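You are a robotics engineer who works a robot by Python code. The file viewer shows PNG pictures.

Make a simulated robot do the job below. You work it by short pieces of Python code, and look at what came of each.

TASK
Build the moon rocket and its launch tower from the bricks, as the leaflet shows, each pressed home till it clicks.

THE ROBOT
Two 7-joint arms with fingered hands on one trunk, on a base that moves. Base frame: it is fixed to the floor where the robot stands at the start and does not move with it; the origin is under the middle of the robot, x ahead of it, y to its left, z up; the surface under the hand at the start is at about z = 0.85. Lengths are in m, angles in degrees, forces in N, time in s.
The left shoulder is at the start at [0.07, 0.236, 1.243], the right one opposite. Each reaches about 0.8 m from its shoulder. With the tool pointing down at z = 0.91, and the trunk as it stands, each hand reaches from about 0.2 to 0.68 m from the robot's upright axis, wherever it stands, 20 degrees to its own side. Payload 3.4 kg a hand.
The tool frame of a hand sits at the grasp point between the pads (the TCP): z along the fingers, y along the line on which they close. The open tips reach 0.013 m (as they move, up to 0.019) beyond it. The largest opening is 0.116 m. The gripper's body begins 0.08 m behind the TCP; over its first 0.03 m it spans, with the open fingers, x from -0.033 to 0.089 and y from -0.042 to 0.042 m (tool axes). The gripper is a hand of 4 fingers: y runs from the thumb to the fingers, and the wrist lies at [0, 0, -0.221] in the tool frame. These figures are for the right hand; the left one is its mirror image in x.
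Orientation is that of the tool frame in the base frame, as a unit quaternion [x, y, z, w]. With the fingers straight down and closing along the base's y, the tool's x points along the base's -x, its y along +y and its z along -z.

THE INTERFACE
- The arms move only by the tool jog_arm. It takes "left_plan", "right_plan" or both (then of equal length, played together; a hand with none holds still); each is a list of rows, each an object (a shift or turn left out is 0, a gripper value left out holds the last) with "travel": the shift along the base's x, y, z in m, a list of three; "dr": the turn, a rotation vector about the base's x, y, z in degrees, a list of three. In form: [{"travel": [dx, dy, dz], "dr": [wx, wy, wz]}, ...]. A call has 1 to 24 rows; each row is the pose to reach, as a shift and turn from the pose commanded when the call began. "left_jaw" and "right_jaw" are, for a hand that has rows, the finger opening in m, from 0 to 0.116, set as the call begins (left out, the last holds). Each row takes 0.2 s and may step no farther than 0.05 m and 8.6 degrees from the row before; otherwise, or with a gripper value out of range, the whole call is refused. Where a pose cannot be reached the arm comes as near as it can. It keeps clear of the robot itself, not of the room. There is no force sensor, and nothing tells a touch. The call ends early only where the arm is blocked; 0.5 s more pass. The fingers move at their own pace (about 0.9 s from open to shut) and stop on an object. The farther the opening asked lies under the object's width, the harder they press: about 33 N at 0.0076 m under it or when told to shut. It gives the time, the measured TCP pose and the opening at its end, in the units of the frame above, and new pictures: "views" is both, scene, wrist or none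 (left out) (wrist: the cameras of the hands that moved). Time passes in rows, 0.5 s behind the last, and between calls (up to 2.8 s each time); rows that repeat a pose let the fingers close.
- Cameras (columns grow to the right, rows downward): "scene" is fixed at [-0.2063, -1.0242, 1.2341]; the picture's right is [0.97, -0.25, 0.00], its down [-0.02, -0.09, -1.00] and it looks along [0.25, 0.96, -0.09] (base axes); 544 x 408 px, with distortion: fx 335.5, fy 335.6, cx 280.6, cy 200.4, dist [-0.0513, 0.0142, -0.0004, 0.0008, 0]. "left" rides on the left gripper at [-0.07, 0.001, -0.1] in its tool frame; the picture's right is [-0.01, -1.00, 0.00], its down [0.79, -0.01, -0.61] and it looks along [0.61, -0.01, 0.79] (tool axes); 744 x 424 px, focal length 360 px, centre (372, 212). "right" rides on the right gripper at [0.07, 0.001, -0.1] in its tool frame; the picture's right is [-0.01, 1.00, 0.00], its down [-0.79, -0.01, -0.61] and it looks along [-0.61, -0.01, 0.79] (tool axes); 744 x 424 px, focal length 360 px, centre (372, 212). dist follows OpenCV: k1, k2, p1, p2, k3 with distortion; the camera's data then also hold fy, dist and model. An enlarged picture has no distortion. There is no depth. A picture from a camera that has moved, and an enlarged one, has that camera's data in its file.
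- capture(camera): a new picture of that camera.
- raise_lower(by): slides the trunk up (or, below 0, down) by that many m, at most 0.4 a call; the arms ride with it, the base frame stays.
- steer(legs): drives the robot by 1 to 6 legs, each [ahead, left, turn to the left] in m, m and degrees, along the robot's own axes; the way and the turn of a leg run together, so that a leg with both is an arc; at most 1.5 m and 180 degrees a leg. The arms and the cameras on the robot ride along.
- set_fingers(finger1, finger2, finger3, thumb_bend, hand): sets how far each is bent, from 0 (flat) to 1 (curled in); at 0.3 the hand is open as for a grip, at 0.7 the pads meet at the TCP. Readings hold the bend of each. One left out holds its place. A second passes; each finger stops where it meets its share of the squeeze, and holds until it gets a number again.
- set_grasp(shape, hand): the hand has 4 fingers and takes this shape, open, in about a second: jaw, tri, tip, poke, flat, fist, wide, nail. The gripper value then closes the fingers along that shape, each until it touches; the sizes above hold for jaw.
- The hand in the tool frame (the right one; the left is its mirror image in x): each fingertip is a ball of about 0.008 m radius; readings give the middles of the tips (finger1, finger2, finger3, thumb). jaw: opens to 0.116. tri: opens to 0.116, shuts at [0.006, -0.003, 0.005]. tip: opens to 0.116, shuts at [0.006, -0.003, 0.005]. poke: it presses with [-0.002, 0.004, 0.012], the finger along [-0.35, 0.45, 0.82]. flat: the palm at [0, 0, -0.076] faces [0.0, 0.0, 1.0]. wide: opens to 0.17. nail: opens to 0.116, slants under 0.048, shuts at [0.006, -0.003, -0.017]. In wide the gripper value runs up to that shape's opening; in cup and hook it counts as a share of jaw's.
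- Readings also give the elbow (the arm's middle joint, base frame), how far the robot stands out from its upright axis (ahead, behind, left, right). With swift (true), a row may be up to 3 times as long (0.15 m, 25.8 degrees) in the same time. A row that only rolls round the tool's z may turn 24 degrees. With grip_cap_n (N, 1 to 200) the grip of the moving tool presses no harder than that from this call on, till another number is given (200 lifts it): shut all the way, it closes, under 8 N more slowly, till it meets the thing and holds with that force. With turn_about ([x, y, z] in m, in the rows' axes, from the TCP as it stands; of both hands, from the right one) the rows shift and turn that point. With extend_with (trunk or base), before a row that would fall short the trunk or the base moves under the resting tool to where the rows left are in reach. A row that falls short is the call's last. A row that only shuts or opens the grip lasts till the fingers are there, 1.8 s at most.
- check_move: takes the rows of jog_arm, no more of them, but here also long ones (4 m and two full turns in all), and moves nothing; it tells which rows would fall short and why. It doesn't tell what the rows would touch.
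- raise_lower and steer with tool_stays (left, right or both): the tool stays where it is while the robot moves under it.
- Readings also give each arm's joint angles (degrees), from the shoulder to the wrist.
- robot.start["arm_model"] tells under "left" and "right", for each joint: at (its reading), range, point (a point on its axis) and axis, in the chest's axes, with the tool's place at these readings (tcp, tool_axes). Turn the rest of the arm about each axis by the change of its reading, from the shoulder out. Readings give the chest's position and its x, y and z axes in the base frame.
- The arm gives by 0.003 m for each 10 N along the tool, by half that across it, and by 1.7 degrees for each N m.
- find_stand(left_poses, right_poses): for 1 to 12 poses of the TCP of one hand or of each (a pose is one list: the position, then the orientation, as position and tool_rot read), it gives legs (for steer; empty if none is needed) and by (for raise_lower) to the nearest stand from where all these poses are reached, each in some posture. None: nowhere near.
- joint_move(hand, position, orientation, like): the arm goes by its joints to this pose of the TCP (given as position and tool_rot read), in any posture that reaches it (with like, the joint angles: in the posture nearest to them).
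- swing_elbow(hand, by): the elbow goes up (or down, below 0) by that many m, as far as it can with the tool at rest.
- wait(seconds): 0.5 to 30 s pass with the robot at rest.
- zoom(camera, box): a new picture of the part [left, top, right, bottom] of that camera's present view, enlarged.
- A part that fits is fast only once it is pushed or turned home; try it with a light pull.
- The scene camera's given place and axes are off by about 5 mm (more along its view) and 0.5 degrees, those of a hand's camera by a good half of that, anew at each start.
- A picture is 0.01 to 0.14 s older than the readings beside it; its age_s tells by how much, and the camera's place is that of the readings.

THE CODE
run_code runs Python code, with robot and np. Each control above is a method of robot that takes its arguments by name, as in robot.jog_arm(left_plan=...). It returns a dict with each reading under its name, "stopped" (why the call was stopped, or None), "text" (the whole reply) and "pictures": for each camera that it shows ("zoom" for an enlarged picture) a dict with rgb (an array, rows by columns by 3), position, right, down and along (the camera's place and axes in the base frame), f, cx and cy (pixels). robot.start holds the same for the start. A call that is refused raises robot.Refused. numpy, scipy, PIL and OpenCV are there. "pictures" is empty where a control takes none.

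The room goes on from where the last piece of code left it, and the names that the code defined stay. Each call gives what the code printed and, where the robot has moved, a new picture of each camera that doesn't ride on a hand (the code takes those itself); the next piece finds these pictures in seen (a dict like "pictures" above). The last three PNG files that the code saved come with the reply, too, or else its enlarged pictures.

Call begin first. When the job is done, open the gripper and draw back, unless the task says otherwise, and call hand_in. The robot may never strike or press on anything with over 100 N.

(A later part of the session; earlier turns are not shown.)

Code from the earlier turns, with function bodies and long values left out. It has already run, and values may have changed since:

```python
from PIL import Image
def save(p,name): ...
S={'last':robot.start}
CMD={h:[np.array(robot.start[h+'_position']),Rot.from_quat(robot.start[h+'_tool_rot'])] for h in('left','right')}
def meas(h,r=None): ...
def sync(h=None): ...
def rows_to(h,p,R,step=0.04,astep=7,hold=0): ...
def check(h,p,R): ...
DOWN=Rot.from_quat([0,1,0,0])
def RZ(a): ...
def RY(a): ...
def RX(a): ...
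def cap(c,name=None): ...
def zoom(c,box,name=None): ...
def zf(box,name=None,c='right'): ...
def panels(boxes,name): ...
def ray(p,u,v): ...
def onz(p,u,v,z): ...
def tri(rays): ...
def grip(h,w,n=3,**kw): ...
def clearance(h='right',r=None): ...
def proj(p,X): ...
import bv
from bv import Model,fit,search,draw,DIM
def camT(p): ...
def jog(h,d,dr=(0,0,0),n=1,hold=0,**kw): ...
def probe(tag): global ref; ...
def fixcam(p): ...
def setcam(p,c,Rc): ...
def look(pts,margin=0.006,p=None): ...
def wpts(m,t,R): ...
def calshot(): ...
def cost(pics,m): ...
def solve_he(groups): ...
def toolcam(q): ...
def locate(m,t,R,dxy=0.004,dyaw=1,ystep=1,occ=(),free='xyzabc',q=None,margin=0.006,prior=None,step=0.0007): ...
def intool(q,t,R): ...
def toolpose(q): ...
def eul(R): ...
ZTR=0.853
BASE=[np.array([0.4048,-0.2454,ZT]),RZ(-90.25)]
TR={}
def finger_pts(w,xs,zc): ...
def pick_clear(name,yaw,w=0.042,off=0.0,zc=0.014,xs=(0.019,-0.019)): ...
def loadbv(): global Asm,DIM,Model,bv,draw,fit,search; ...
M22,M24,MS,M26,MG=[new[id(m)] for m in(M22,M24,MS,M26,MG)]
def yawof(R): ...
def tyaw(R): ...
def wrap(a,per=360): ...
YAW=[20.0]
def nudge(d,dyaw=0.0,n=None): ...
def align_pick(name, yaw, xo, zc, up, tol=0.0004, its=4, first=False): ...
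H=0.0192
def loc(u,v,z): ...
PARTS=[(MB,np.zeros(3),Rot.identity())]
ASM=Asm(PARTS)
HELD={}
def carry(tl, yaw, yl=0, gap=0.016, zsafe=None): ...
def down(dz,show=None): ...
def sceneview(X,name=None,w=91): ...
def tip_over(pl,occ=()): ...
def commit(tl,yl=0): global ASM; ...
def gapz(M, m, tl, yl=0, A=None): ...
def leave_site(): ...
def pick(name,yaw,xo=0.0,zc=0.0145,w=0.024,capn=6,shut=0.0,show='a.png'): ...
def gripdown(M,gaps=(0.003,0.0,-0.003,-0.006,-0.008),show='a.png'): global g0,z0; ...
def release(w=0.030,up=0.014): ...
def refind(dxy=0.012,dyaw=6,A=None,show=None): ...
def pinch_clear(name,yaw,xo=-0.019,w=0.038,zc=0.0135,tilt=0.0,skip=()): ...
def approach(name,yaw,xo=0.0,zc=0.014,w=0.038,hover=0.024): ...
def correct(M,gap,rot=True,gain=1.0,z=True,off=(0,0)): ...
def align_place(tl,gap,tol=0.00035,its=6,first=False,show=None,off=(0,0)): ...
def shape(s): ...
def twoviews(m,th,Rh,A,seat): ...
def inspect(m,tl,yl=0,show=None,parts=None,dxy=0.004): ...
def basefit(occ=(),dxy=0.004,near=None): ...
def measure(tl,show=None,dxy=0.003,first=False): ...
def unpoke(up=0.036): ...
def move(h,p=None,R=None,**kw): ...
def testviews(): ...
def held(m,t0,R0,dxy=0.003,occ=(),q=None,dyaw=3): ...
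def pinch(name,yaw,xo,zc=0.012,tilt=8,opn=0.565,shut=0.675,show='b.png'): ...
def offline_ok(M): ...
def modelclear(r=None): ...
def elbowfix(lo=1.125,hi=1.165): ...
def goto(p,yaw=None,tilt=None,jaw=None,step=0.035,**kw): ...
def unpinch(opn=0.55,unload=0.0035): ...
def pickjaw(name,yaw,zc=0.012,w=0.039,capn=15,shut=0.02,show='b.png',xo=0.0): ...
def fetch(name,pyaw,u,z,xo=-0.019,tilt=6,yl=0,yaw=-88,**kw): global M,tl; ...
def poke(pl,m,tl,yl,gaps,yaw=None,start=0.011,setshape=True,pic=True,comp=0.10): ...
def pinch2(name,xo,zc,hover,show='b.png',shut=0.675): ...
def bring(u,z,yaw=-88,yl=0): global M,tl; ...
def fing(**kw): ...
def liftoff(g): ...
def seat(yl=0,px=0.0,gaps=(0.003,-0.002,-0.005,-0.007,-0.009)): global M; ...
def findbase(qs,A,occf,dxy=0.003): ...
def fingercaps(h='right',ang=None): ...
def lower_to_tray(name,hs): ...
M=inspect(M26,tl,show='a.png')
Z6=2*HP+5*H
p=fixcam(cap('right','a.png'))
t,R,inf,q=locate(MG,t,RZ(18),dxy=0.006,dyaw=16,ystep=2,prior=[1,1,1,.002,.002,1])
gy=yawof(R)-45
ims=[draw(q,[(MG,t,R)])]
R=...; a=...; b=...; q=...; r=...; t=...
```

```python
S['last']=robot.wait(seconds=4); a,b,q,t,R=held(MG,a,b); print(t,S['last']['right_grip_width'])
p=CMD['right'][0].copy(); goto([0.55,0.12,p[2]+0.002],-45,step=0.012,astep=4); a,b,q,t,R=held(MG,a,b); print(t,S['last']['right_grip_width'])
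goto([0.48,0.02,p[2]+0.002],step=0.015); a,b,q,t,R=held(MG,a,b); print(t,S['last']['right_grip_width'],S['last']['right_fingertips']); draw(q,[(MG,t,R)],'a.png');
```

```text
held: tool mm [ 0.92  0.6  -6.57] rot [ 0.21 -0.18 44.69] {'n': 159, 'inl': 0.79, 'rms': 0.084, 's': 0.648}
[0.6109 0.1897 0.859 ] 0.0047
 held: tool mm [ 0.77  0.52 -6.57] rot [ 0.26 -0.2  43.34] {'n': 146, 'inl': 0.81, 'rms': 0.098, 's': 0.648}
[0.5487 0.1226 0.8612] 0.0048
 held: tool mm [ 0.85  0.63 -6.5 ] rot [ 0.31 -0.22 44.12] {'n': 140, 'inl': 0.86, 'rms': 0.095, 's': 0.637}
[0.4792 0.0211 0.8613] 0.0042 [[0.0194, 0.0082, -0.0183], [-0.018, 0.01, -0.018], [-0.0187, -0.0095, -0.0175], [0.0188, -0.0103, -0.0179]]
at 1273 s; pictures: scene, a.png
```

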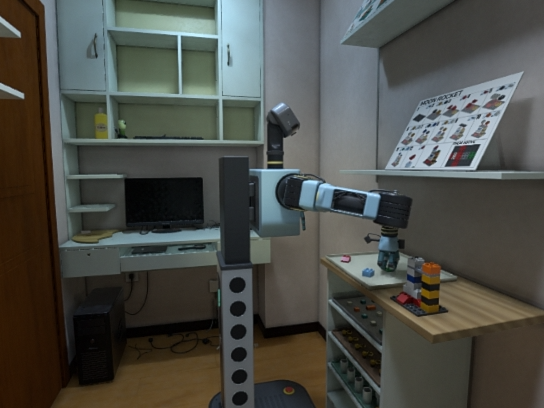

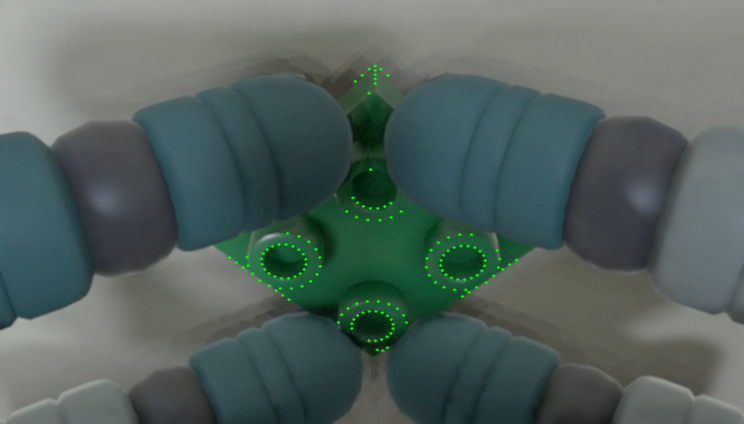

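```python
HELD.clear(); HELD.update(m=MG,t=a,R=b,name='green',yl=0); TR.pop('green')
tl=loc(6.5,2.5,Z6+H); seatw=BASE[0]+BASE[1].apply(tl); yw=-45+wrap(yawof(BASE[1])-yawof(DOWN*b)+45,90); Rt=RZ(yw)*DOWN; end=seatw+[0,0,0.018]-Rt.apply(a)
goto([0.47,0.0,0.89],step=0.012); goto([0.41,-0.07,0.91],yw,step=0.015); goto([0.40,-0.08,end[2]+0.004],step=0.015)
a,b,q,t,R=held(MG,a,b); HELD.update(t=a,R=b); assert abs(a[2]+0.0065)<0.0012
goto([end[0],end[1],end[2]+0.004],step=0.015)
M=align_place(tl,0.014,tol=0.0008,first=True,its=3); correct(M,0.0068,rot=False)
M=align_place(tl,0.0066,tol=0.0005,show='a.png',its=4); sceneview(seatw,'b.png');
```

```text
held: tool mm [-0.46  0.61 -5.02] rot [ 0.33 -0.24 44.13] {'n': 124, 'inl': 0.77, 'rms': 0.091, 's': 0.687}
Traceback (most recent call last):
  File "code108", line 4, in <module>
    a,b,q,t,R=held(MG,a,b); HELD.update(t=a,R=b); assert abs(a[2]+0.0065)<0.0012
                                                         ^^^^^^^^^^^^^^^^^^^^^^^
AssertionError
at 1279 s; pictures: scene, 2612_zoom.png
```

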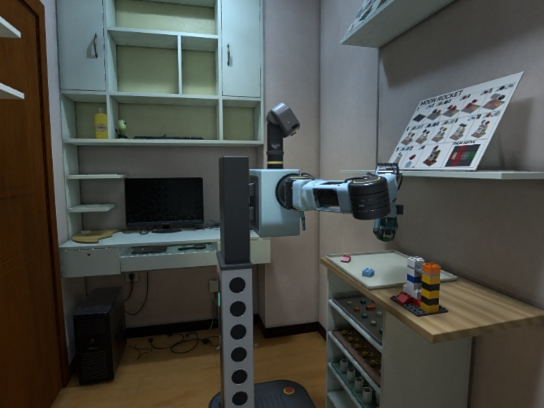

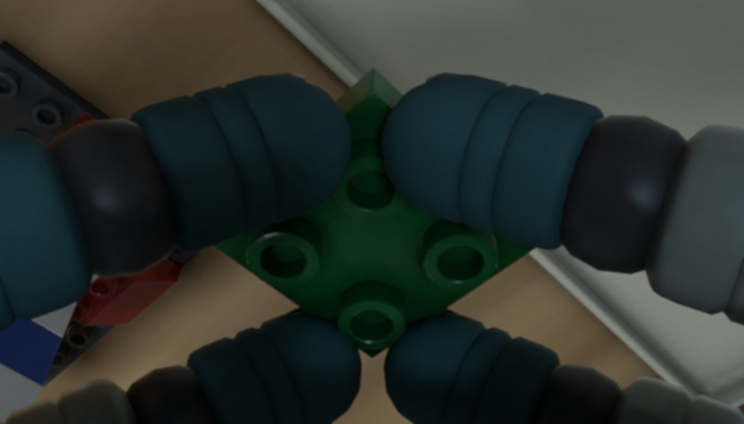

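```python
print(S['last']['right_grip_width'],S['last']['right_fingertips'])
q=toolcam(zoom('right',[285,95,465,198])); 
for g in (0,1.0,1.8):
    bv.GAM[0]=g
    for t0 in ([0.00085,0.0006,-0.0065],[-0.0005,0.0006,-0.005]):
        q['caps']=[(meas('right')[1].inv().apply(c-meas('right')[0]),r_-0.001) for c,r_ in fingercaps()]
        t_,R_,inf=fit(q,MG,t0,b,rngs=(.0008,.0005,.0004,.0003),prior=[1,1,1,.01,.01,.01]); print(g,(t_*1000).round(2),inf)
bv.GAM[0]=1.8
draw(q,[(MG,t_,R_)],'a.png'); draw(q,[(MG,np.array([0.00085,0.0006,-0.0065]),b)],'b.png'); sceneview(meas('right')[0]+[0,0,0.01],'c.png');
```

```text
0.0041 [[0.0194, 0.0082, -0.0183], [-0.018, 0.01, -0.018], [-0.0187, -0.0095, -0.0175], [0.0188, -0.0103, -0.0179]]
0 [-1.84  0.65 -2.01] {'n': 20, 'inl': 0.95, 'rms': 0.077}
0 [-1.82  0.65 -2.04] {'n': 20, 'inl': 0.95, 'rms': 0.077}
1.0 [-2.08  0.66 -1.46] {'n': 20, 'inl': 0.95, 'rms': 0.087}
1.0 [-2.08  0.66 -1.47] {'n': 20, 'inl': 0.95, 'rms': 0.088}
1.8 [-2.02  0.66 -1.52] {'n': 20, 'inl': 0.9, 'rms': 0.086}
1.8 [-2.03  0.66 -1.5 ] {'n': 20, 'inl': 0.9, 'rms': 0.086}
at 1279 s; pictures: a.png, b.png, c.png
```

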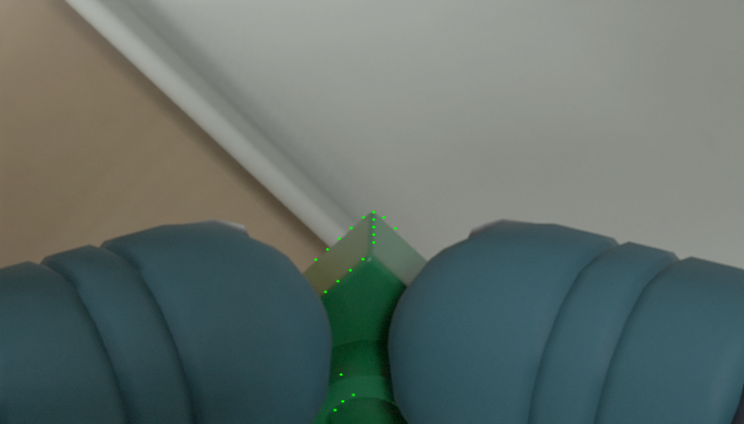

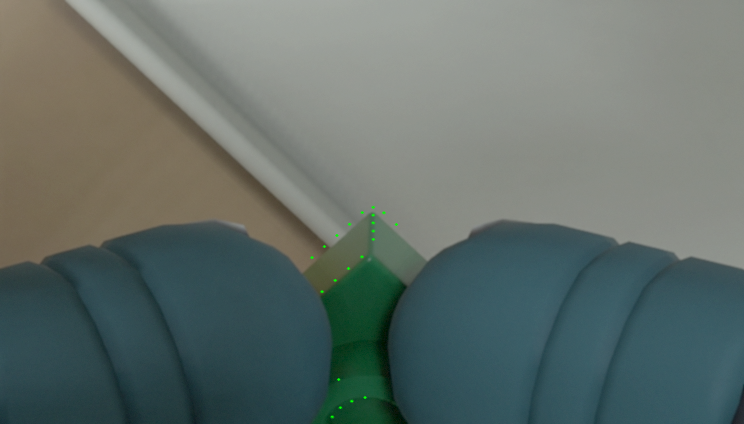

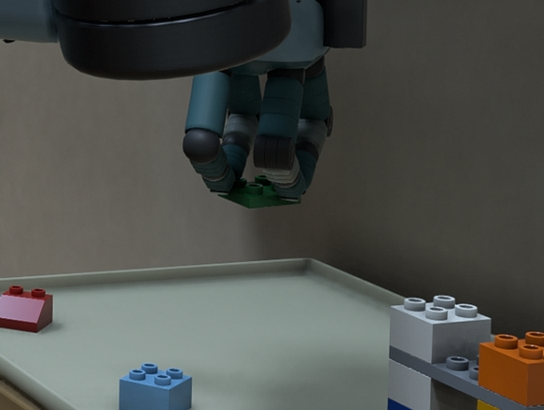

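```python
HELD.update(t=np.array([0.0003,0.0006,-0.00585]),xfix=0.0003)
def measure(tl,show=None,dxy=0.003,first=False):
    m=HELD['m']; tp,tR=meas('right'); q,q2=twoviews(m,tp+tR.apply(HELD['t']),tR*HELD['R'],ASM,BASE[0]+BASE[1].apply(tl))
    tp,tR=toolpose(q); th,Rh=tp+tR.apply(HELD['t']),tR*HELD['R']; occ=[(ASM,*BASE)]
    t1_,R1_,i1=fit(q,m,th,Rh,rngs=(.0008,.0005,.0004,.0003),occ=occ,prior=[1,1,1,.003,.003,.003])
    if i1['inl']<0.7:
        t2,R2,i2,_=locate(m,th,Rh,dxy=0.003,dyaw=3,q=q,step=0.0005,occ=occ,prior=[1,1,1,.01,.01,1])
        if i2['inl']>i1['inl']+0.03: t1_,R1_,i1=t2,R2,i2
    th,Rh,ih=t1_,R1_,i1
    if 'xfix' in HELD:
        u=th+[0,0,0.009]-q['position']; u/=np.linalg.norm(u); th=th+u*(HELD['xfix']-tR.inv().apply(th-tp)[0])/tR.inv().apply(u)[0]
    if ih['inl']>0.5: HELD['t'],HELD['R']=intool(q,th,Rh)
    tb,Rb,ib=findbase([q2,q],ASM,lambda tb,Rb:[(m,th,Rh)],0.005 if first else dxy)
    if show: Image.fromarray(np.vstack([draw(q,[(m,th,Rh),(ASM,tb,Rb)]),draw(q2,[(m,th,Rh),(ASM,tb,Rb)])])).save(show)
    e=Rb.inv().apply(th-tb)-tl; Rr=Rb.inv()*Rh
    per=360 if m is MS else (90 if m.nx==m.ny else 180)
    yl=HELD.get('yl',0); yl=yl+round((yawof(Rr)-yl)/per)*per
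    er=(Rr*RZ(yl).inv()).as_rotvec(degrees=True)
    print(' off mm',(e*1000).round(2),'rot',er.round(2),'| in hand',(HELD['t']*1000).round(1),'| base',tb,eul(Rb),'| fit',(ih['n'],ih['inl']),(ib['n'],ib['inl']))
    return dict(e=e,er=er,Rb=Rb,tb=tb,th=th,Rh=Rh,tp=tp,ih=ih,ib=ib,q=q,q2=q2)
goto([end[0],end[1],end[2]+0.002],step=0.015)
M=align_place(tl,0.013,tol=0.0008,first=True,its=3); correct(M,0.0068,rot=False)
M=align_place(tl,0.0066,tol=0.0005,show='a.png',its=4); sceneview(seatw,'b.png');
```

```text
off mm [-0.35 -1.77 17.16] rot [ 0.48  0.35 -0.19] | in hand [ 0.3  0.6 -5.9] | base [ 0.3965 -0.2542  0.8511] [ -0.07   0.03 -90.42] | fit (134, 0.75) (1251, 0.68)
 off mm [-0.06  0.26 13.44] rot [-0.21 -0.04 -0.23] | in hand [ 0.3  0.6 -5.9] | base [ 0.3968 -0.2545  0.8507] [ -0.11  -0.05 -90.27] | fit (133, 0.77) (1236, 0.68)
 off mm [0.16 0.13 6.84] rot [-0.18  0.01 -0.22] | in hand [ 0.3  0.6 -5.9] | base [ 0.396  -0.2544  0.8508] [ -0.08  -0.03 -90.3 ] | fit (137, 0.74) (1224, 0.67)
at 1286 s; pictures: scene, a.png, b.png
```

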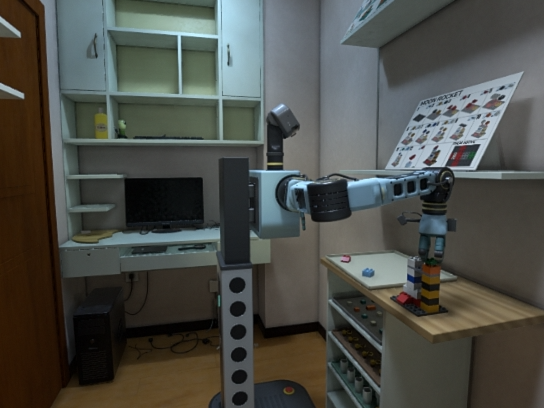

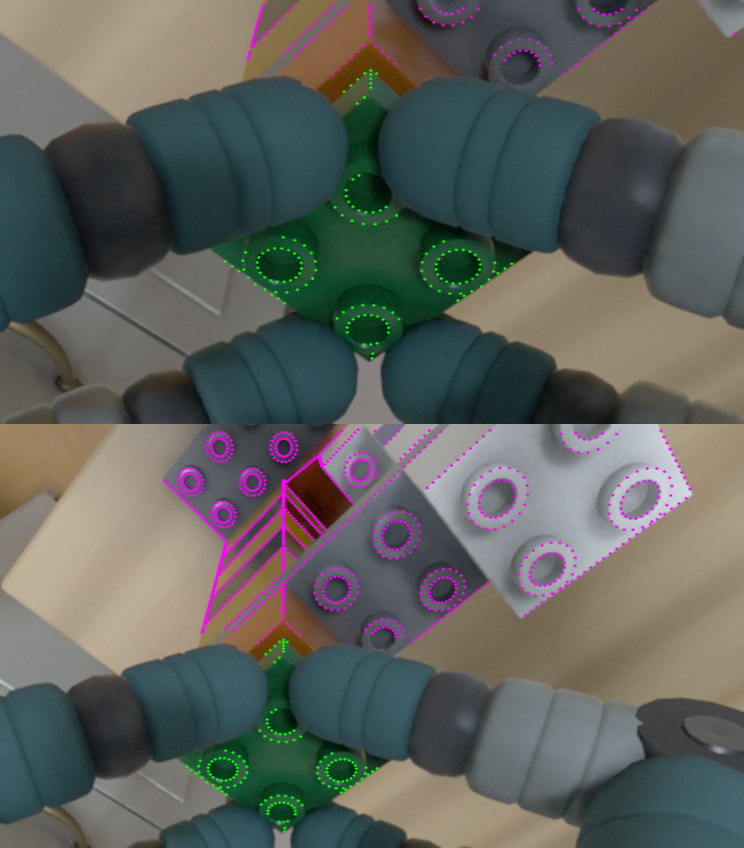

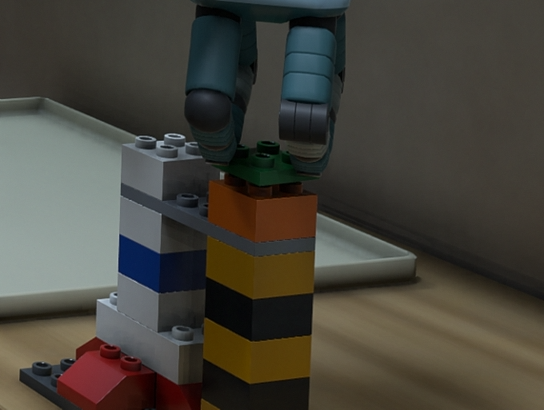

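```python
M=gripdown(M,gaps=(0.003,0.0,-0.003))
print(M['e'],M['er'])
```

```text
cmd gap mm 3.0 tips -0.0179 0.0041 off mm [-0.09 -0.55  3.74] rot [-0.11 -0.02 -0.54] | in hand [ 0.3  0.7 -5.9] | base [ 0.3971 -0.2544  0.8502] [ -0.01  -0.05 -90.07] | fit (130, 0.79) (1256, 0.68)
cmd gap mm 0.0 tips -0.0179 0.0041 off mm [-0.13 -0.51  3.33] rot [-0.04 -0.06 -0.59] | in hand [ 0.3  0.7 -6.1] | base [ 0.3953 -0.2548  0.8494] [ -0.12  -0.11 -90.02] | fit (125, 0.81) (1216, 0.68)
cmd gap mm -3.0 tips -0.0181 0.0046 off mm [-0.13 -0.58  2.82] rot [ 0.07 -0.06 -0.57] | in hand [ 0.3  0.5 -6.3] | base [ 0.3956 -0.2551  0.8505] [ -0.11  -0.03 -90.11] | fit (146, 0.8) (1224, 0.68)
[-0.0001 -0.0006  0.0028] [ 0.072  -0.0625 -0.567 ]
at 1288 s; pictures: scene, a.png
```

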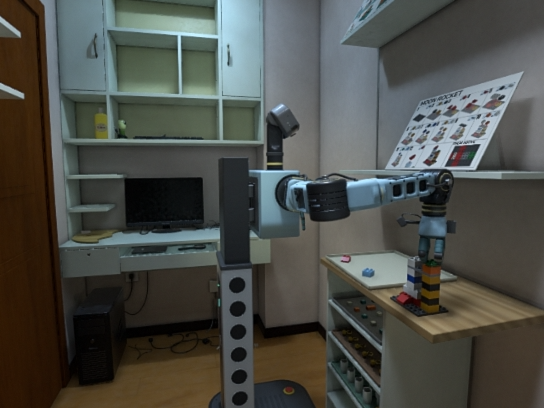

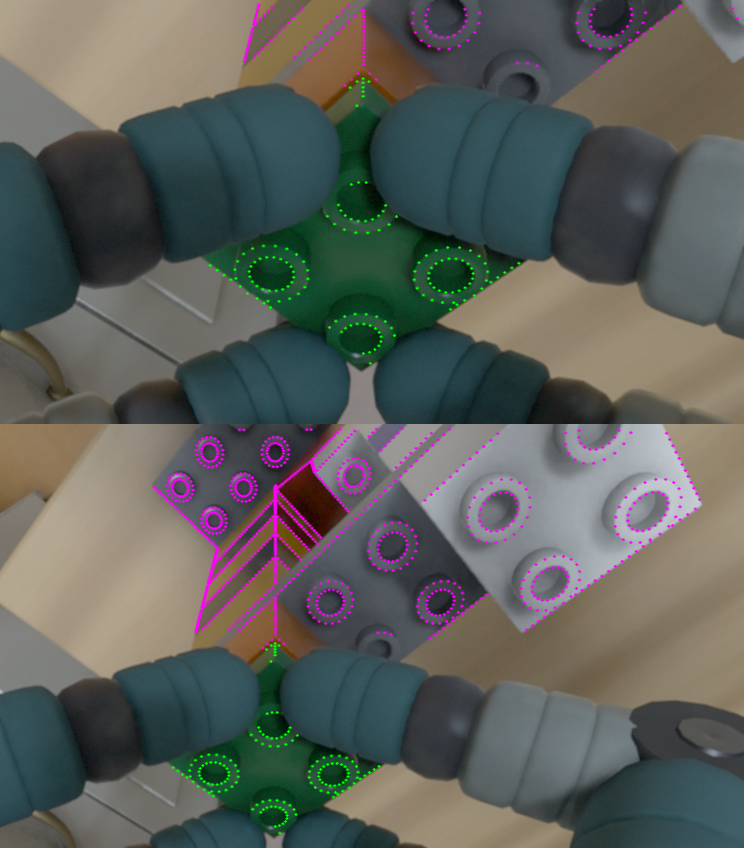

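```python
for dz in (0.002,0.002):
    M=down(dz,show='a.png')
    if M['e'][2]<0.0008: break
print(M['e'],M['er'])
```

```text
cmd gap mm -5.0 tips -0.0181 0.0047 off mm [-0.1  -0.62  0.84] rot [ 0.1  -0.02 -0.57] | in hand [ 0.3  0.5 -6.4] | base [ 0.3957 -0.2554  0.8513] [ -0.05  -0.   -89.99] | fit (147, 0.73) (1205, 0.68)
cmd gap mm -7.0 tips -0.0181 0.0051 off mm [-0.31 -0.44  0.28] rot [ 0.06 -0.08 -0.61] | in hand [ 0.3  0.7 -6.6] | base [ 0.3957 -0.2552  0.8509] [ -0.07  -0.1  -90.02] | fit (147, 0.84) (1203, 0.69)
[-0.0003 -0.0004  0.0003] [ 0.0632 -0.0815 -0.6067]
at 1289 s; pictures: scene, a.png
```

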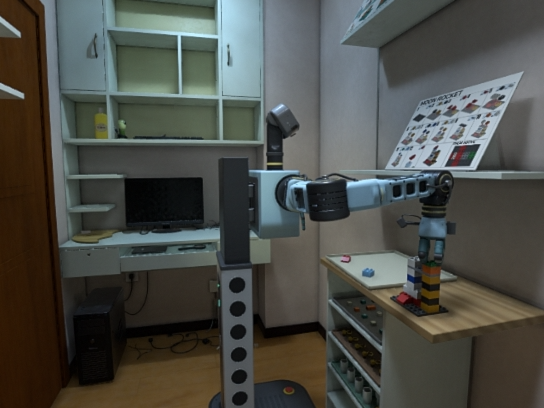

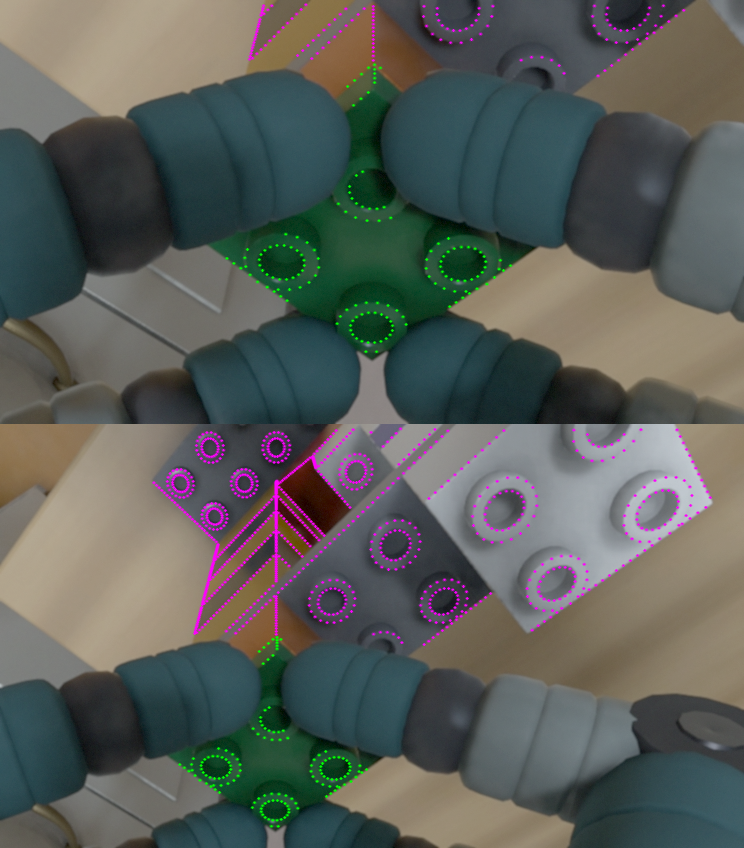

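```python
M=down(0.0015,show='a.png')
jog('right',(0,0,0.007),n=7,hold=1)
M=measure(tl)
grip('right',0.026)
print(S['right']['opening'] if 'right' in S and isinstance(S['right'],dict) and 'opening' in S['right'] else list(S.keys())[:30])
M=measure(tl,show='b.png')
```

```text
cmd gap mm -8.5 tips -0.019 0.0057 off mm [-0.3  -0.45  0.17] rot [ 0.03 -0.11 -0.62] | in hand [ 0.3  0.6 -6.9] | base [ 0.3957 -0.2552  0.8509] [ -0.05  -0.1  -90.03] | fit (154, 0.85) (1215, 0.66)
 off mm [-0.29 -0.38  0.23] rot [-0.09 -0.06 -0.76] | in hand [ 0.3  0.7 -6.5] | base [ 0.3952 -0.2541  0.8504] [ -0.16  -0.04 -89.73] | fit (136, 0.83) (1196, 0.68)
['last']
 off mm [-0.27 -0.41  0.31] rot [-0.02 -0.11  0.12] | in hand [ 0.3  5.  -7.3] | base [ 0.3995 -0.2519  0.8509] [ -0.13   0.01 -89.58] | fit (267, 0.82) (1317, 0.69)
at 1293 s; pictures: scene, a.png, b.png
```

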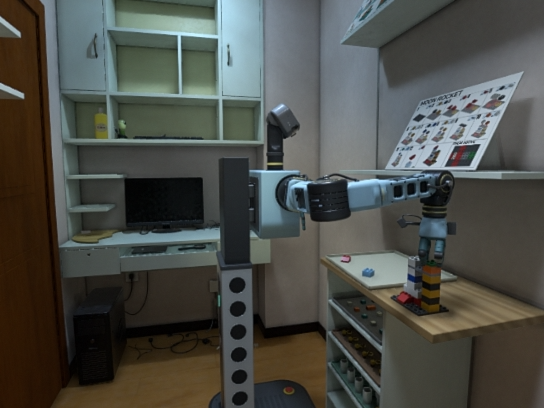

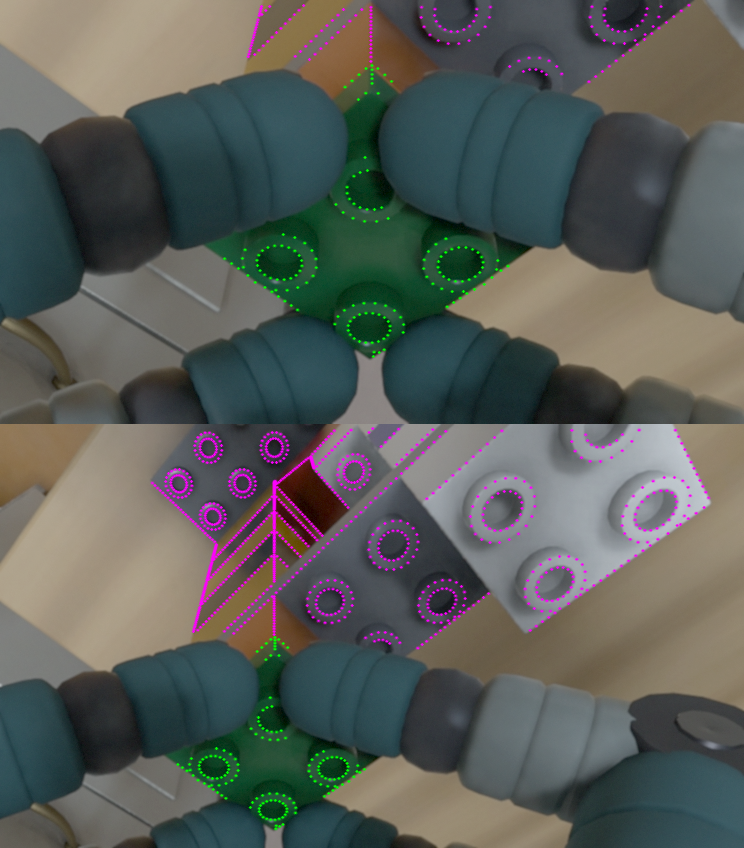

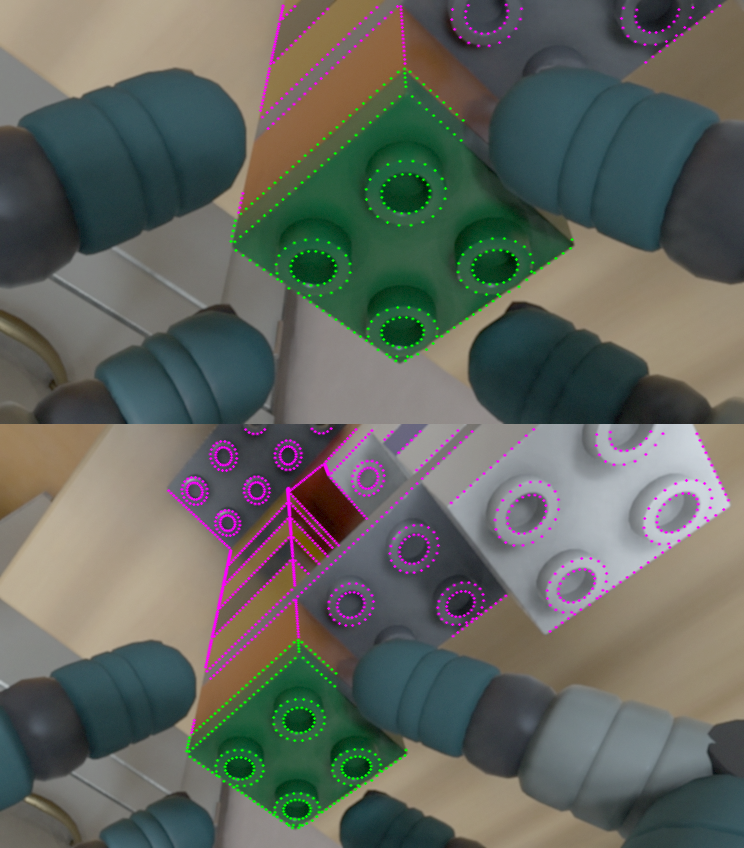

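```python
grip('right',0.04)
nudge((0,0,0.02))
shape('jaw')
r=inspect(MG,tl,show='a.png')
print(BASE[0] if isinstance(BASE,(list,tuple)) else type(BASE))
sv=sceneview(np.array([0.398,-0.30,0.975]),'b.png',w=60)
```

```text
placed: GAP mm -0.45 0.8 | free fit [ 0.14  0.13 -0.64] rot [ 0.62 -0.64 -0.11] 0.86 | base [ 0.3991 -0.2515  0.8503] [ -0.15   0.03 -89.45] (1576, 0.71)
[ 0.3991 -0.2515  0.8502]
at 1296 s; pictures: scene, a.png, b.png
```

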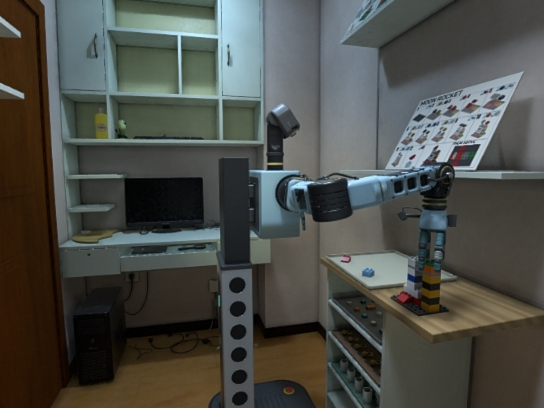

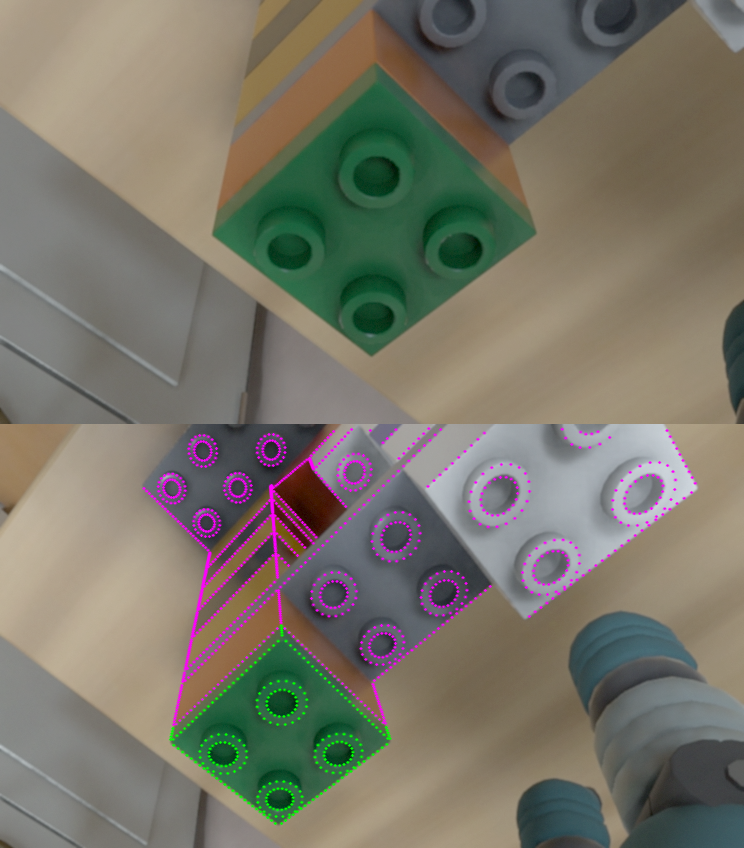

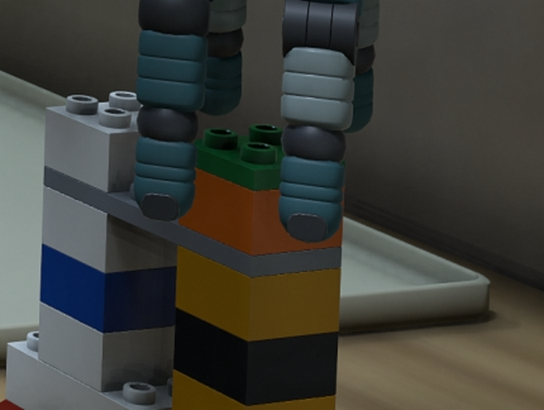

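```python
commit(tl); print(len(PARTS))
leave_site()
grip('right',0.05,grip_cap_n=18)
pinch('lblue',-55,-0.019,tilt=6,opn=0.57)
```

```text
19
clear [(16.9, 'rim'), (33.9, 'rim')]
 pick lblue d mm [-1.07 -2.55  2.03] dyaw -0.09 {'n': 314, 'inl': 0.84, 'rms': 0.076, 's': 0.716}
 pick lblue d mm [ 0.02 -0.05  0.1 ] dyaw -0.1 {'n': 318, 'inl': 0.82, 'rms': 0.078, 's': 0.697}
 pick lblue d mm [0.18 0.43 0.2 ] dyaw -0.1 {'n': 310, 'inl': 0.86, 'rms': 0.092, 's': 0.733}
 held: tool mm [-19.87   0.85  18.23] rot [-0.03 -0.17 89.89] {'n': 299, 'inl': 0.89, 'rms': 0.089, 's': 0.716}
 lifted to [0.3899 0.007  0.8651] [[-0.019, 0.0224, 0.0064], [-0.0183, -0.0228, 0.0067]]
at 1320 s; pictures: scene, b.png
```

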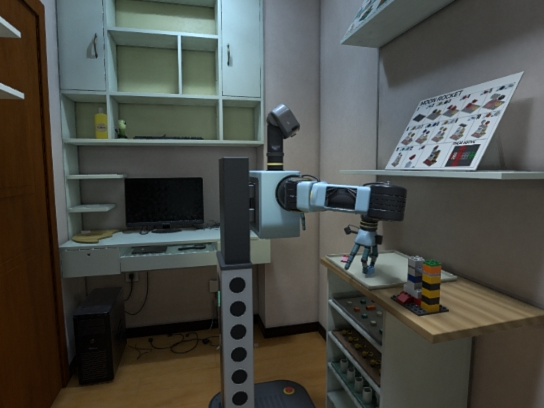

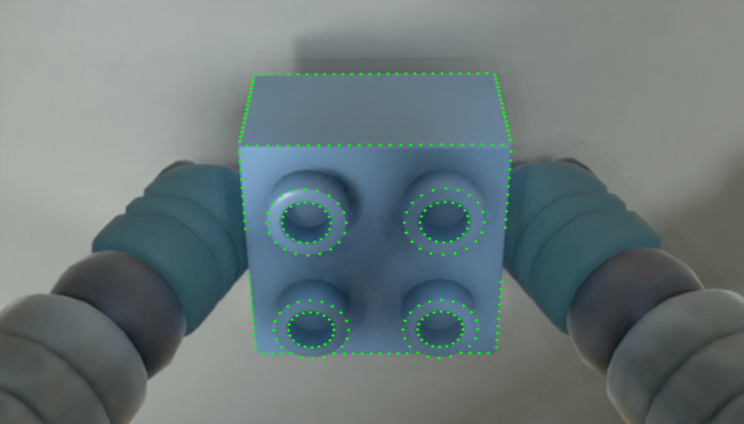

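```python
bring(2.5,Z6+H)
print(M['e'],M['er'], S['last'].get('right_joints', None) if isinstance(S['last'],dict) else None)
print(clearance(), modelclear())
```

```text
hand yaw -89.3 [95.8, 96.9, -79.3, 118.0, 103.0, -102.5, 22.6]
 off mm [-1.29 -2.31 17.24] rot [ 0.17 -0.11  0.29] | in hand [-20.    1.   18.3] | base [ 0.3989 -0.2517  0.8503] [ -0.06  -0.03 -89.79] | fit (295, 0.93) (1579, 0.67)
 off mm [ 0.32  0.3  15.63] rot [ 0.12 -0.09  0.26] | in hand [-19.9   1.   18.3] | base [ 0.3995 -0.2525  0.85  ] [ -0.06  -0.01 -89.77] | fit (293, 0.93) (1652, 0.67)
 off mm [0.19 0.48 6.94] rot [ 0.07 -0.12  0.29] | in hand [-20.    1.   18.3] | base [ 0.3981 -0.2528  0.85  ] [ -0.04   0.08 -89.83] | fit (298, 0.93) (1496, 0.73)
 off mm [0.19 0.42 6.61] rot [ 0.09 -0.13  0.3 ] | in hand [-20.    1.   18.3] | base [ 0.3981 -0.2528  0.8502] [ -0.04   0.09 -89.82] | fit (298, 0.94) (1495, 0.71)
[0.0002 0.0004 0.0066] [ 0.0883 -0.1303  0.2955] None
0.04 0.171
at 1331 s; pictures: scene, a.png
```

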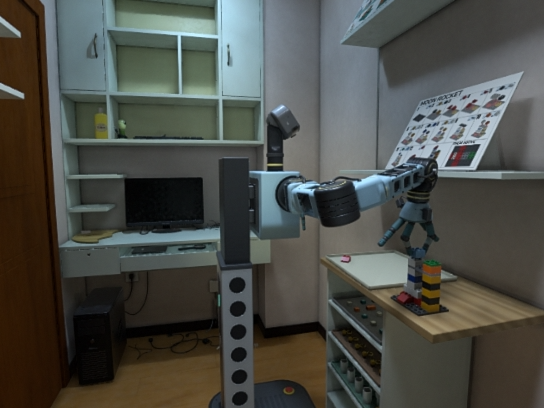

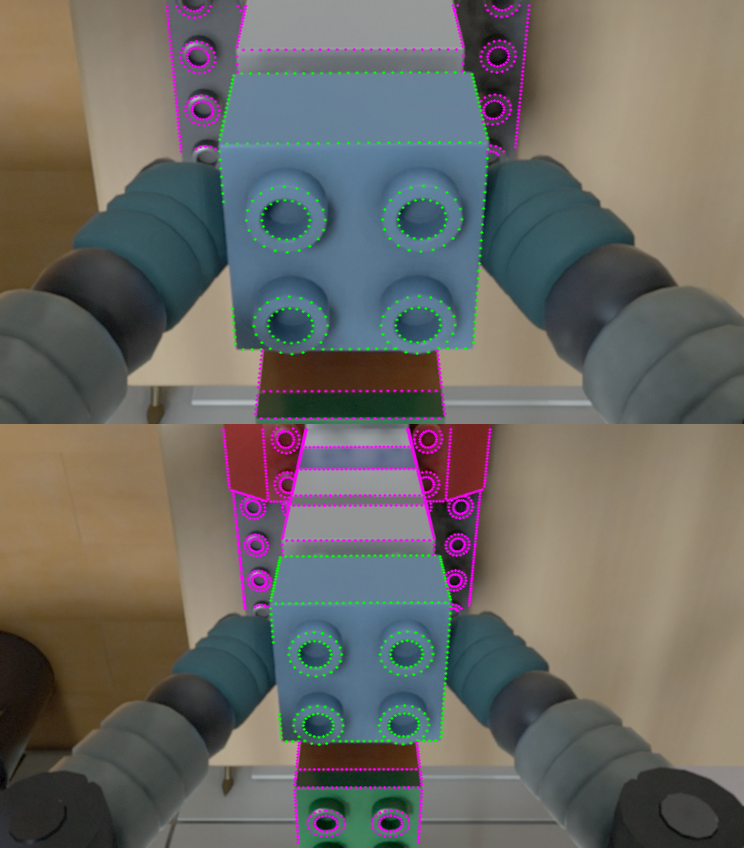

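```python
am=robot.start['arm_model']['right']
print([ (j['range']) for j in (am['joints'] if 'joints' in am else am) ] if isinstance(am,(dict,list)) else am)
print({k:(str(v)[:200]) for k,v in S['last'].items() if k not in('pictures','text')})
```

```text
Traceback (most recent call last):
  File "code119", line 2, in <module>
    print([ (j['range']) for j in (am['joints'] if 'joints' in am else am) ] if isinstance(am,(dict,list)) else am)
             ~^^^^^^^^^
TypeError: string indices must be integers, not 'str'
at 1331 s; pictures: none, as the robot has not moved
```

```python
print(str(am)[:1500])
print({k:(str(v)[:300]) for k,v in S['last'].items() if k not in('pictures','text')})
```

```text
{'at': [77.19, 38.21, -58.69, 117.34, 91.44, -115.21, -13.33], 'range': [[-66.0, 170.0], [-23.0, 147.0], [-147.0, 147.0], [2.0, 144.0], [-164.0, 164.0], [-115.0, 115.0], [-172.0, 172.0]], 'point': [[0.067, -0.1696, 0.0002], [0.067, -0.2365, 0.0002], [0.1299, -0.2872, -0.014], [0.2947, -0.3864, -0.0358], [0.3426, -0.3078, 0.0064], [0.3853, -0.1261, 0.0945], [0.3856, -0.1261, 0.0395]], 'axis': [[0.0, -1.0, -0.0003], [-0.2192, 0.0003, -0.9757], [0.7667, -0.6185, -0.1725], [-0.1263, -0.4086, 0.9039], [0.2071, 0.8803, 0.4269], [0.973, -0.2307, 0.0038], [0.0039, 0.0001, -1.0]], 'slides': [False, False, False, False, False, False, False], 'tcp': [0.3862, -0.1261, -0.1269], 'tool_axes': [[-1.0, 0.0002, -0.0039], [0.0002, 1.0, 0.0001], [0.0039, 0.0001, -1.0]]}
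{'stopped': 'None', 'time_s': '1330.8', 'left_position': '[0.3098, 0.587, 0.9395]', 'left_tool_rot': '[0.002, 1.0, 0.002, -0.001]', 'left_grip_width': '0.116', 'left_shape': 'jaw', 'left_bend': '[0.3, 0.3, 0.3, 0.27]', 'left_fingertips': '[[-0.019, 0.0664, 0.0043], [0.0186, 0.066, 0.0039], [0.0197, -0.0657, 0.0052], [-0.0193, -0.0662, 0.0051]]', 'left_joint angles': '[-45.5, 56.9, 59.8, 140.7, -98.1, 113.1, -67.9]', 'left_elbow': '[0.0385, 0.6694, 1.0453]', 'right_position': '[0.3995, -0.2186, 1.0059]', 'right_tool_rot': '[0.702, 0.71, 0.036, -0.038]', 'right_grip_width': '0.1714', 'right_shape': 'fingers', 'right_bend': '[0.0, 0.6, 0.6, 0.0]', 'right_fingertips': '[[0.019, 0.0948, -0.0129], [-0.019, 0.0224, 0.0064], [-0.0192, -0.0209, 0.0068], [0.0191, -0.0917, -0.0112]]', 'right_joint angles': '[95.1, 96.8, -80.0, 117.6, 102.3, -101.4, 22.1]', 'right_elbow': '[0.1145, -0.3224, 1.1512]', "right joints allow a turn about the tool's z of": '[150.0, -190.0]', 'trunk travel left (down, up)': '[-0.657, 0.283]', 'robot x, y, heading': '[0.0514, 0.1883, -0.1]', 'stands out': '[0.455, 0.263, 0.548, 0.571]', 'chest position': '[0.0506, 0.189, 1.1458]', 'chest axes': '[[1.0, -0.0015, -0.001], [0.0015, 1.0, 0.0001], [0.001, -0.0002, 1.0]]'}
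at 1331 s; pictures: none, as the robot has not moved
```

```python
seat()
```

```text
cmd gap mm 3.0 tips -0.0027 0.1714 off mm [0.03 0.06 3.28] rot [ 0.07 -0.11  0.29] | in hand [-19.9   1.   18.2] | base [ 0.3997 -0.2513  0.85  ] [ -0.05   0.02 -89.68] | fit (298, 0.93) (1424, 0.71)
cmd gap mm 0.5 tips -0.0027 0.1714 off mm [-0.02  0.05  2.68] rot [ 0.13 -0.22  0.27] | in hand [-19.9   1.   17.5] | base [ 0.3997 -0.2525  0.8511] [ -0.04  -0.03 -89.75] | fit (302, 0.94) (1560, 0.68)
 placed: GAP mm 2.44 0.8 | free fit [ 0.08 -0.01  2.94] rot [ 0.17 -0.84  0.11] 0.91 | base [ 0.3992 -0.2518  0.8492] [ -0.09   0.04 -89.85] (1849, 0.67)
 tip [-0.2  -1.43  9.41] {'n': 1070, 'inl': 0.66, 'rms': 0.097, 's': 0.579}
 tip [ 0.05 -0.29  9.7 ] {'n': 1070, 'inl': 0.65, 'rms': 0.099, 's': 0.582}
 cmd 3.0 [-1.06 -0.05  3.58] [0.001, 0.0002, 0.0064] 0.65 base [ 0.4001 -0.2519] [ -0.05  -0.04 -89.76]
 cmd -2.0 [-2.05 -1.63  1.78] [0.0005, 0.0016, 0.0052] 0.64 base [ 0.3996 -0.2518] [ -0.09   0.04 -89.79]
 cmd -5.0 [-1.37 -1.6  -0.3 ] [0.0005, 0.0016, 0.0052] 0.61 base [ 0.3997 -0.252 ] [ -0.06  -0.06 -89.8 ]
 cmd -7.0 [-1.16 -1.33 -0.65] [0.0005, 0.0016, 0.0052] 0.63 base [ 0.3997 -0.2519] [ -0.04  -0.04 -89.77]
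 cmd -9.0 [-1.38 -1.8  -0.29] [0.0005, 0.0016, 0.0052] 0.61 base [ 0.399  -0.2506] [  0.05   0.03 -89.76]
 placed: GAP mm -0.77 0.65 | free fit [-0.13 -0.12  0.06] rot [ 0.11 -0.52 -0.  ] 0.9 | base [ 0.3979 -0.2512  0.8512] [  0.29   0.07 -89.7 ] (2083, 0.69)
COMMITTED lblue 19
at 1354 s; pictures: scene, b.png, c.png, a.png
```

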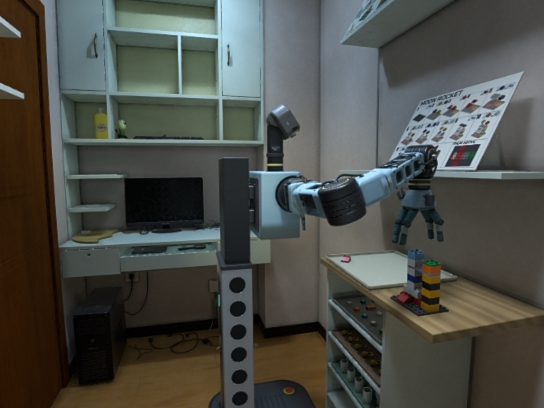

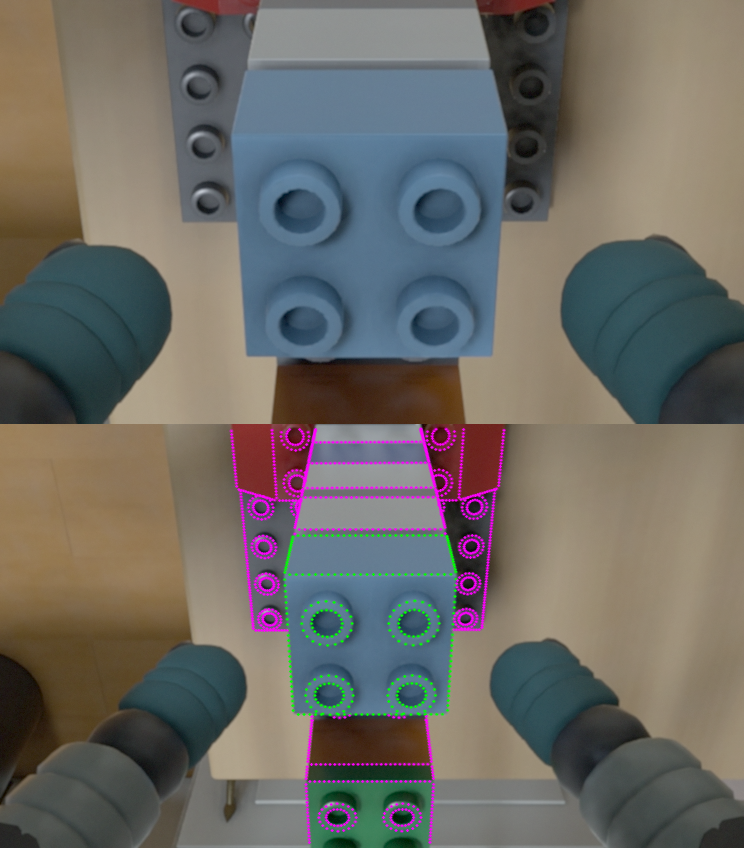

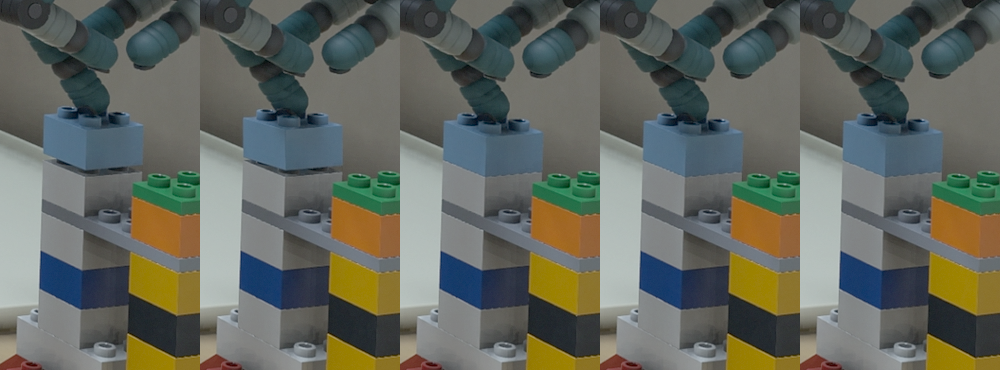

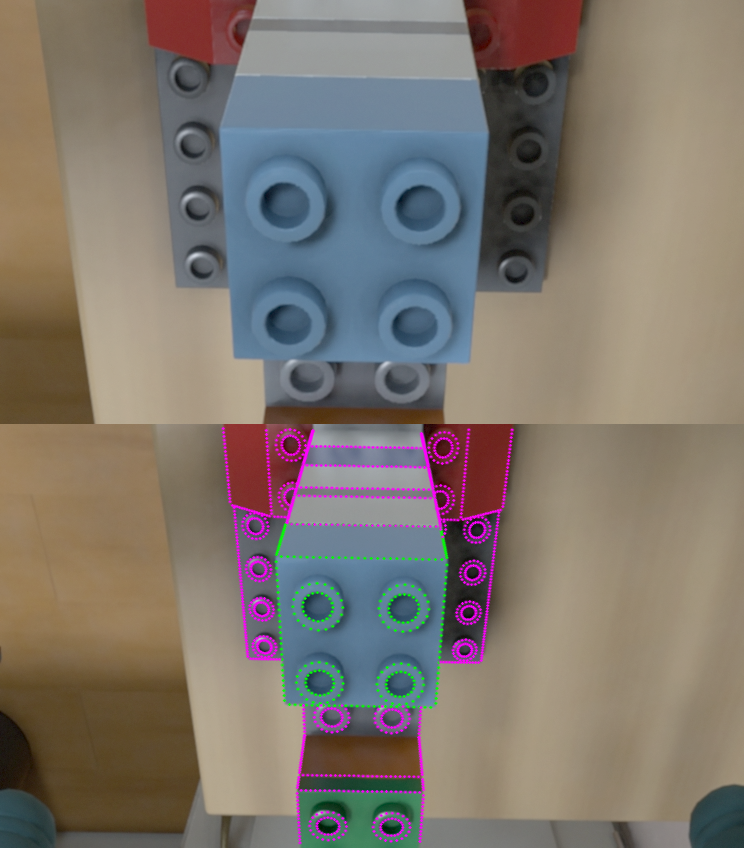

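```python
leave_site()
grip('right',0.05)
pinch('red4',43,-0.016,tilt=6,opn=0.57)
z=zoom('scene',[380,100,470,172],'c.png')
import os
print([f for f in os.listdir('.') if f.endswith('.png')])
```

```text
clear [(26.3, 'rim'), (24.2, 'rim')]
 pick red4 d mm [ 1.21 -3.09  2.06] dyaw 0.87 {'n': 248, 'inl': 0.81, 'rms': 0.074, 's': 0.785}
 pick red4 d mm [-0.16 -0.05  0.1 ] dyaw 0.12 {'n': 248, 'inl': 0.83, 'rms': 0.08, 's': 0.763}
 pick red4 d mm [-0.45 -0.23 -0.02] dyaw 0.04 {'n': 242, 'inl': 0.89, 'rms': 0.084, 's': 0.789}
 pick red4 d mm [-0.14 -0.42 -0.27] dyaw 0.01 {'n': 242, 'inl': 0.87, 'rms': 0.082, 's': 0.778}
 held: tool mm [-16.9    0.09  19.51] rot [   0.08   -0.25 -179.85] {'n': 230, 'inl': 0.86, 'rms': 0.078, 's': 0.731}
 lifted to [0.3953 0.1938 0.8631] [[-0.0192, 0.0222, 0.0075], [-0.0194, -0.0225, 0.0068]]
['a.png', 'c.png', 'b.png']
at 1381 s; pictures: scene, b.png, c.png
```

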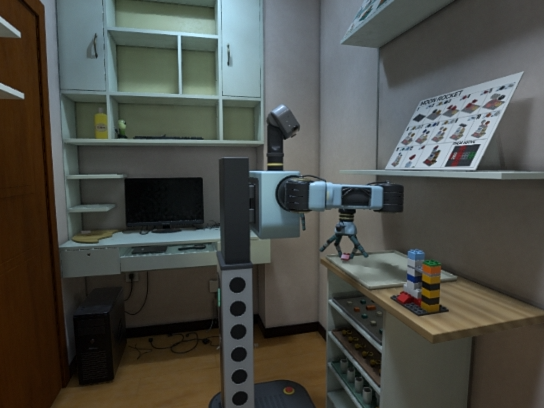

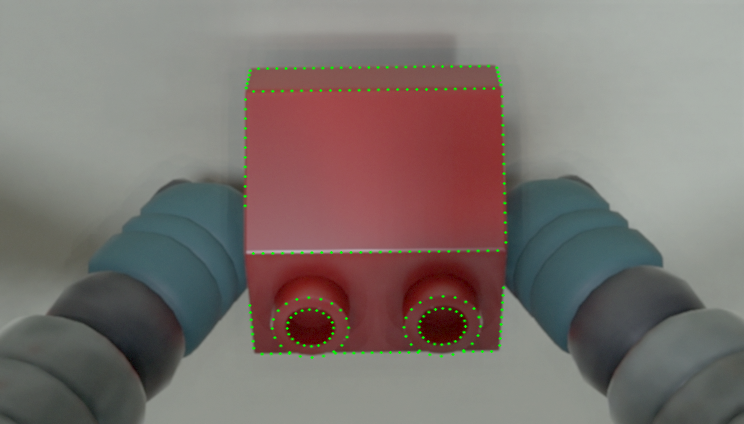

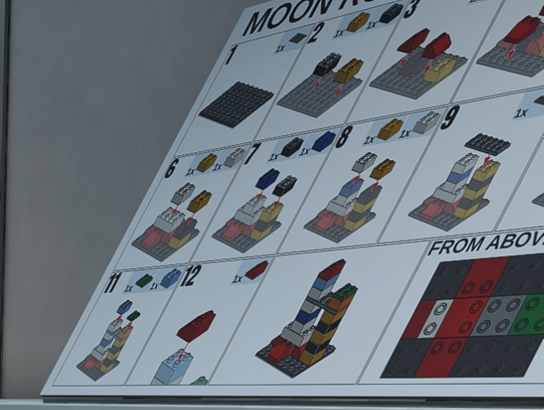

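```python
from PIL import Image
z1=zoom('scene',[408,135,480,172])
im=Image.fromarray(z1['rgb']) if isinstance(z1,dict) and 'rgb' in z1 else None
print(type(z1), im.size if im else None)
im.resize((im.size[0]*2,im.size[1]*2),Image.LANCZOS).save('c.png')
bring(2.5,Z6+2*H,yl=180)
print(clearance(), modelclear())
```

```text
<class 'dict'> (544, 410)
hand yaw -89.9 [98.7, 95.5, -78.0, 116.2, 104.4, -106.6, 23.6]
 off mm [-2.38 -2.08 17.98] rot [-0.55  0.02 -0.01] | in hand [-16.7   0.1  19.4] | base [ 0.3996 -0.2523  0.8508] [  0.39   0.02 -89.75] | fit (235, 0.77) (1467, 0.65)
 off mm [-0.27 -0.42 15.52] rot [-0.22 -0.02  0.03] | in hand [-16.7   0.1  19.4] | base [ 0.3989 -0.2521  0.8505] [  0.42   0.02 -89.67] | fit (234, 0.75) (1491, 0.65)
 off mm [-0.02  0.71  7.48] rot [-0.15 -0.11 -0.01] | in hand [-16.7   0.1  19.3] | base [ 0.3983 -0.2523  0.8499] [  0.28   0.1  -89.76] | fit (232, 0.76) (1522, 0.67)
 off mm [0.78 0.54 6.78] rot [-0.13 -0.12 -0.01] | in hand [-16.7   0.1  19.3] | base [ 0.3993 -0.2518  0.8499] [  0.38   0.08 -89.74] | fit (231, 0.73) (1483, 0.66)
 off mm [ 0.18 -0.02  6.19] rot [-0.12 -0.1   0.01] | in hand [-16.7   0.1  19.3] | base [ 0.3989 -0.2528  0.8493] [  0.33   0.07 -89.67] | fit (221, 0.73) (1536, 0.66)
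0.044 0.174
at 1398 s; pictures: scene, c.png, a.png
```

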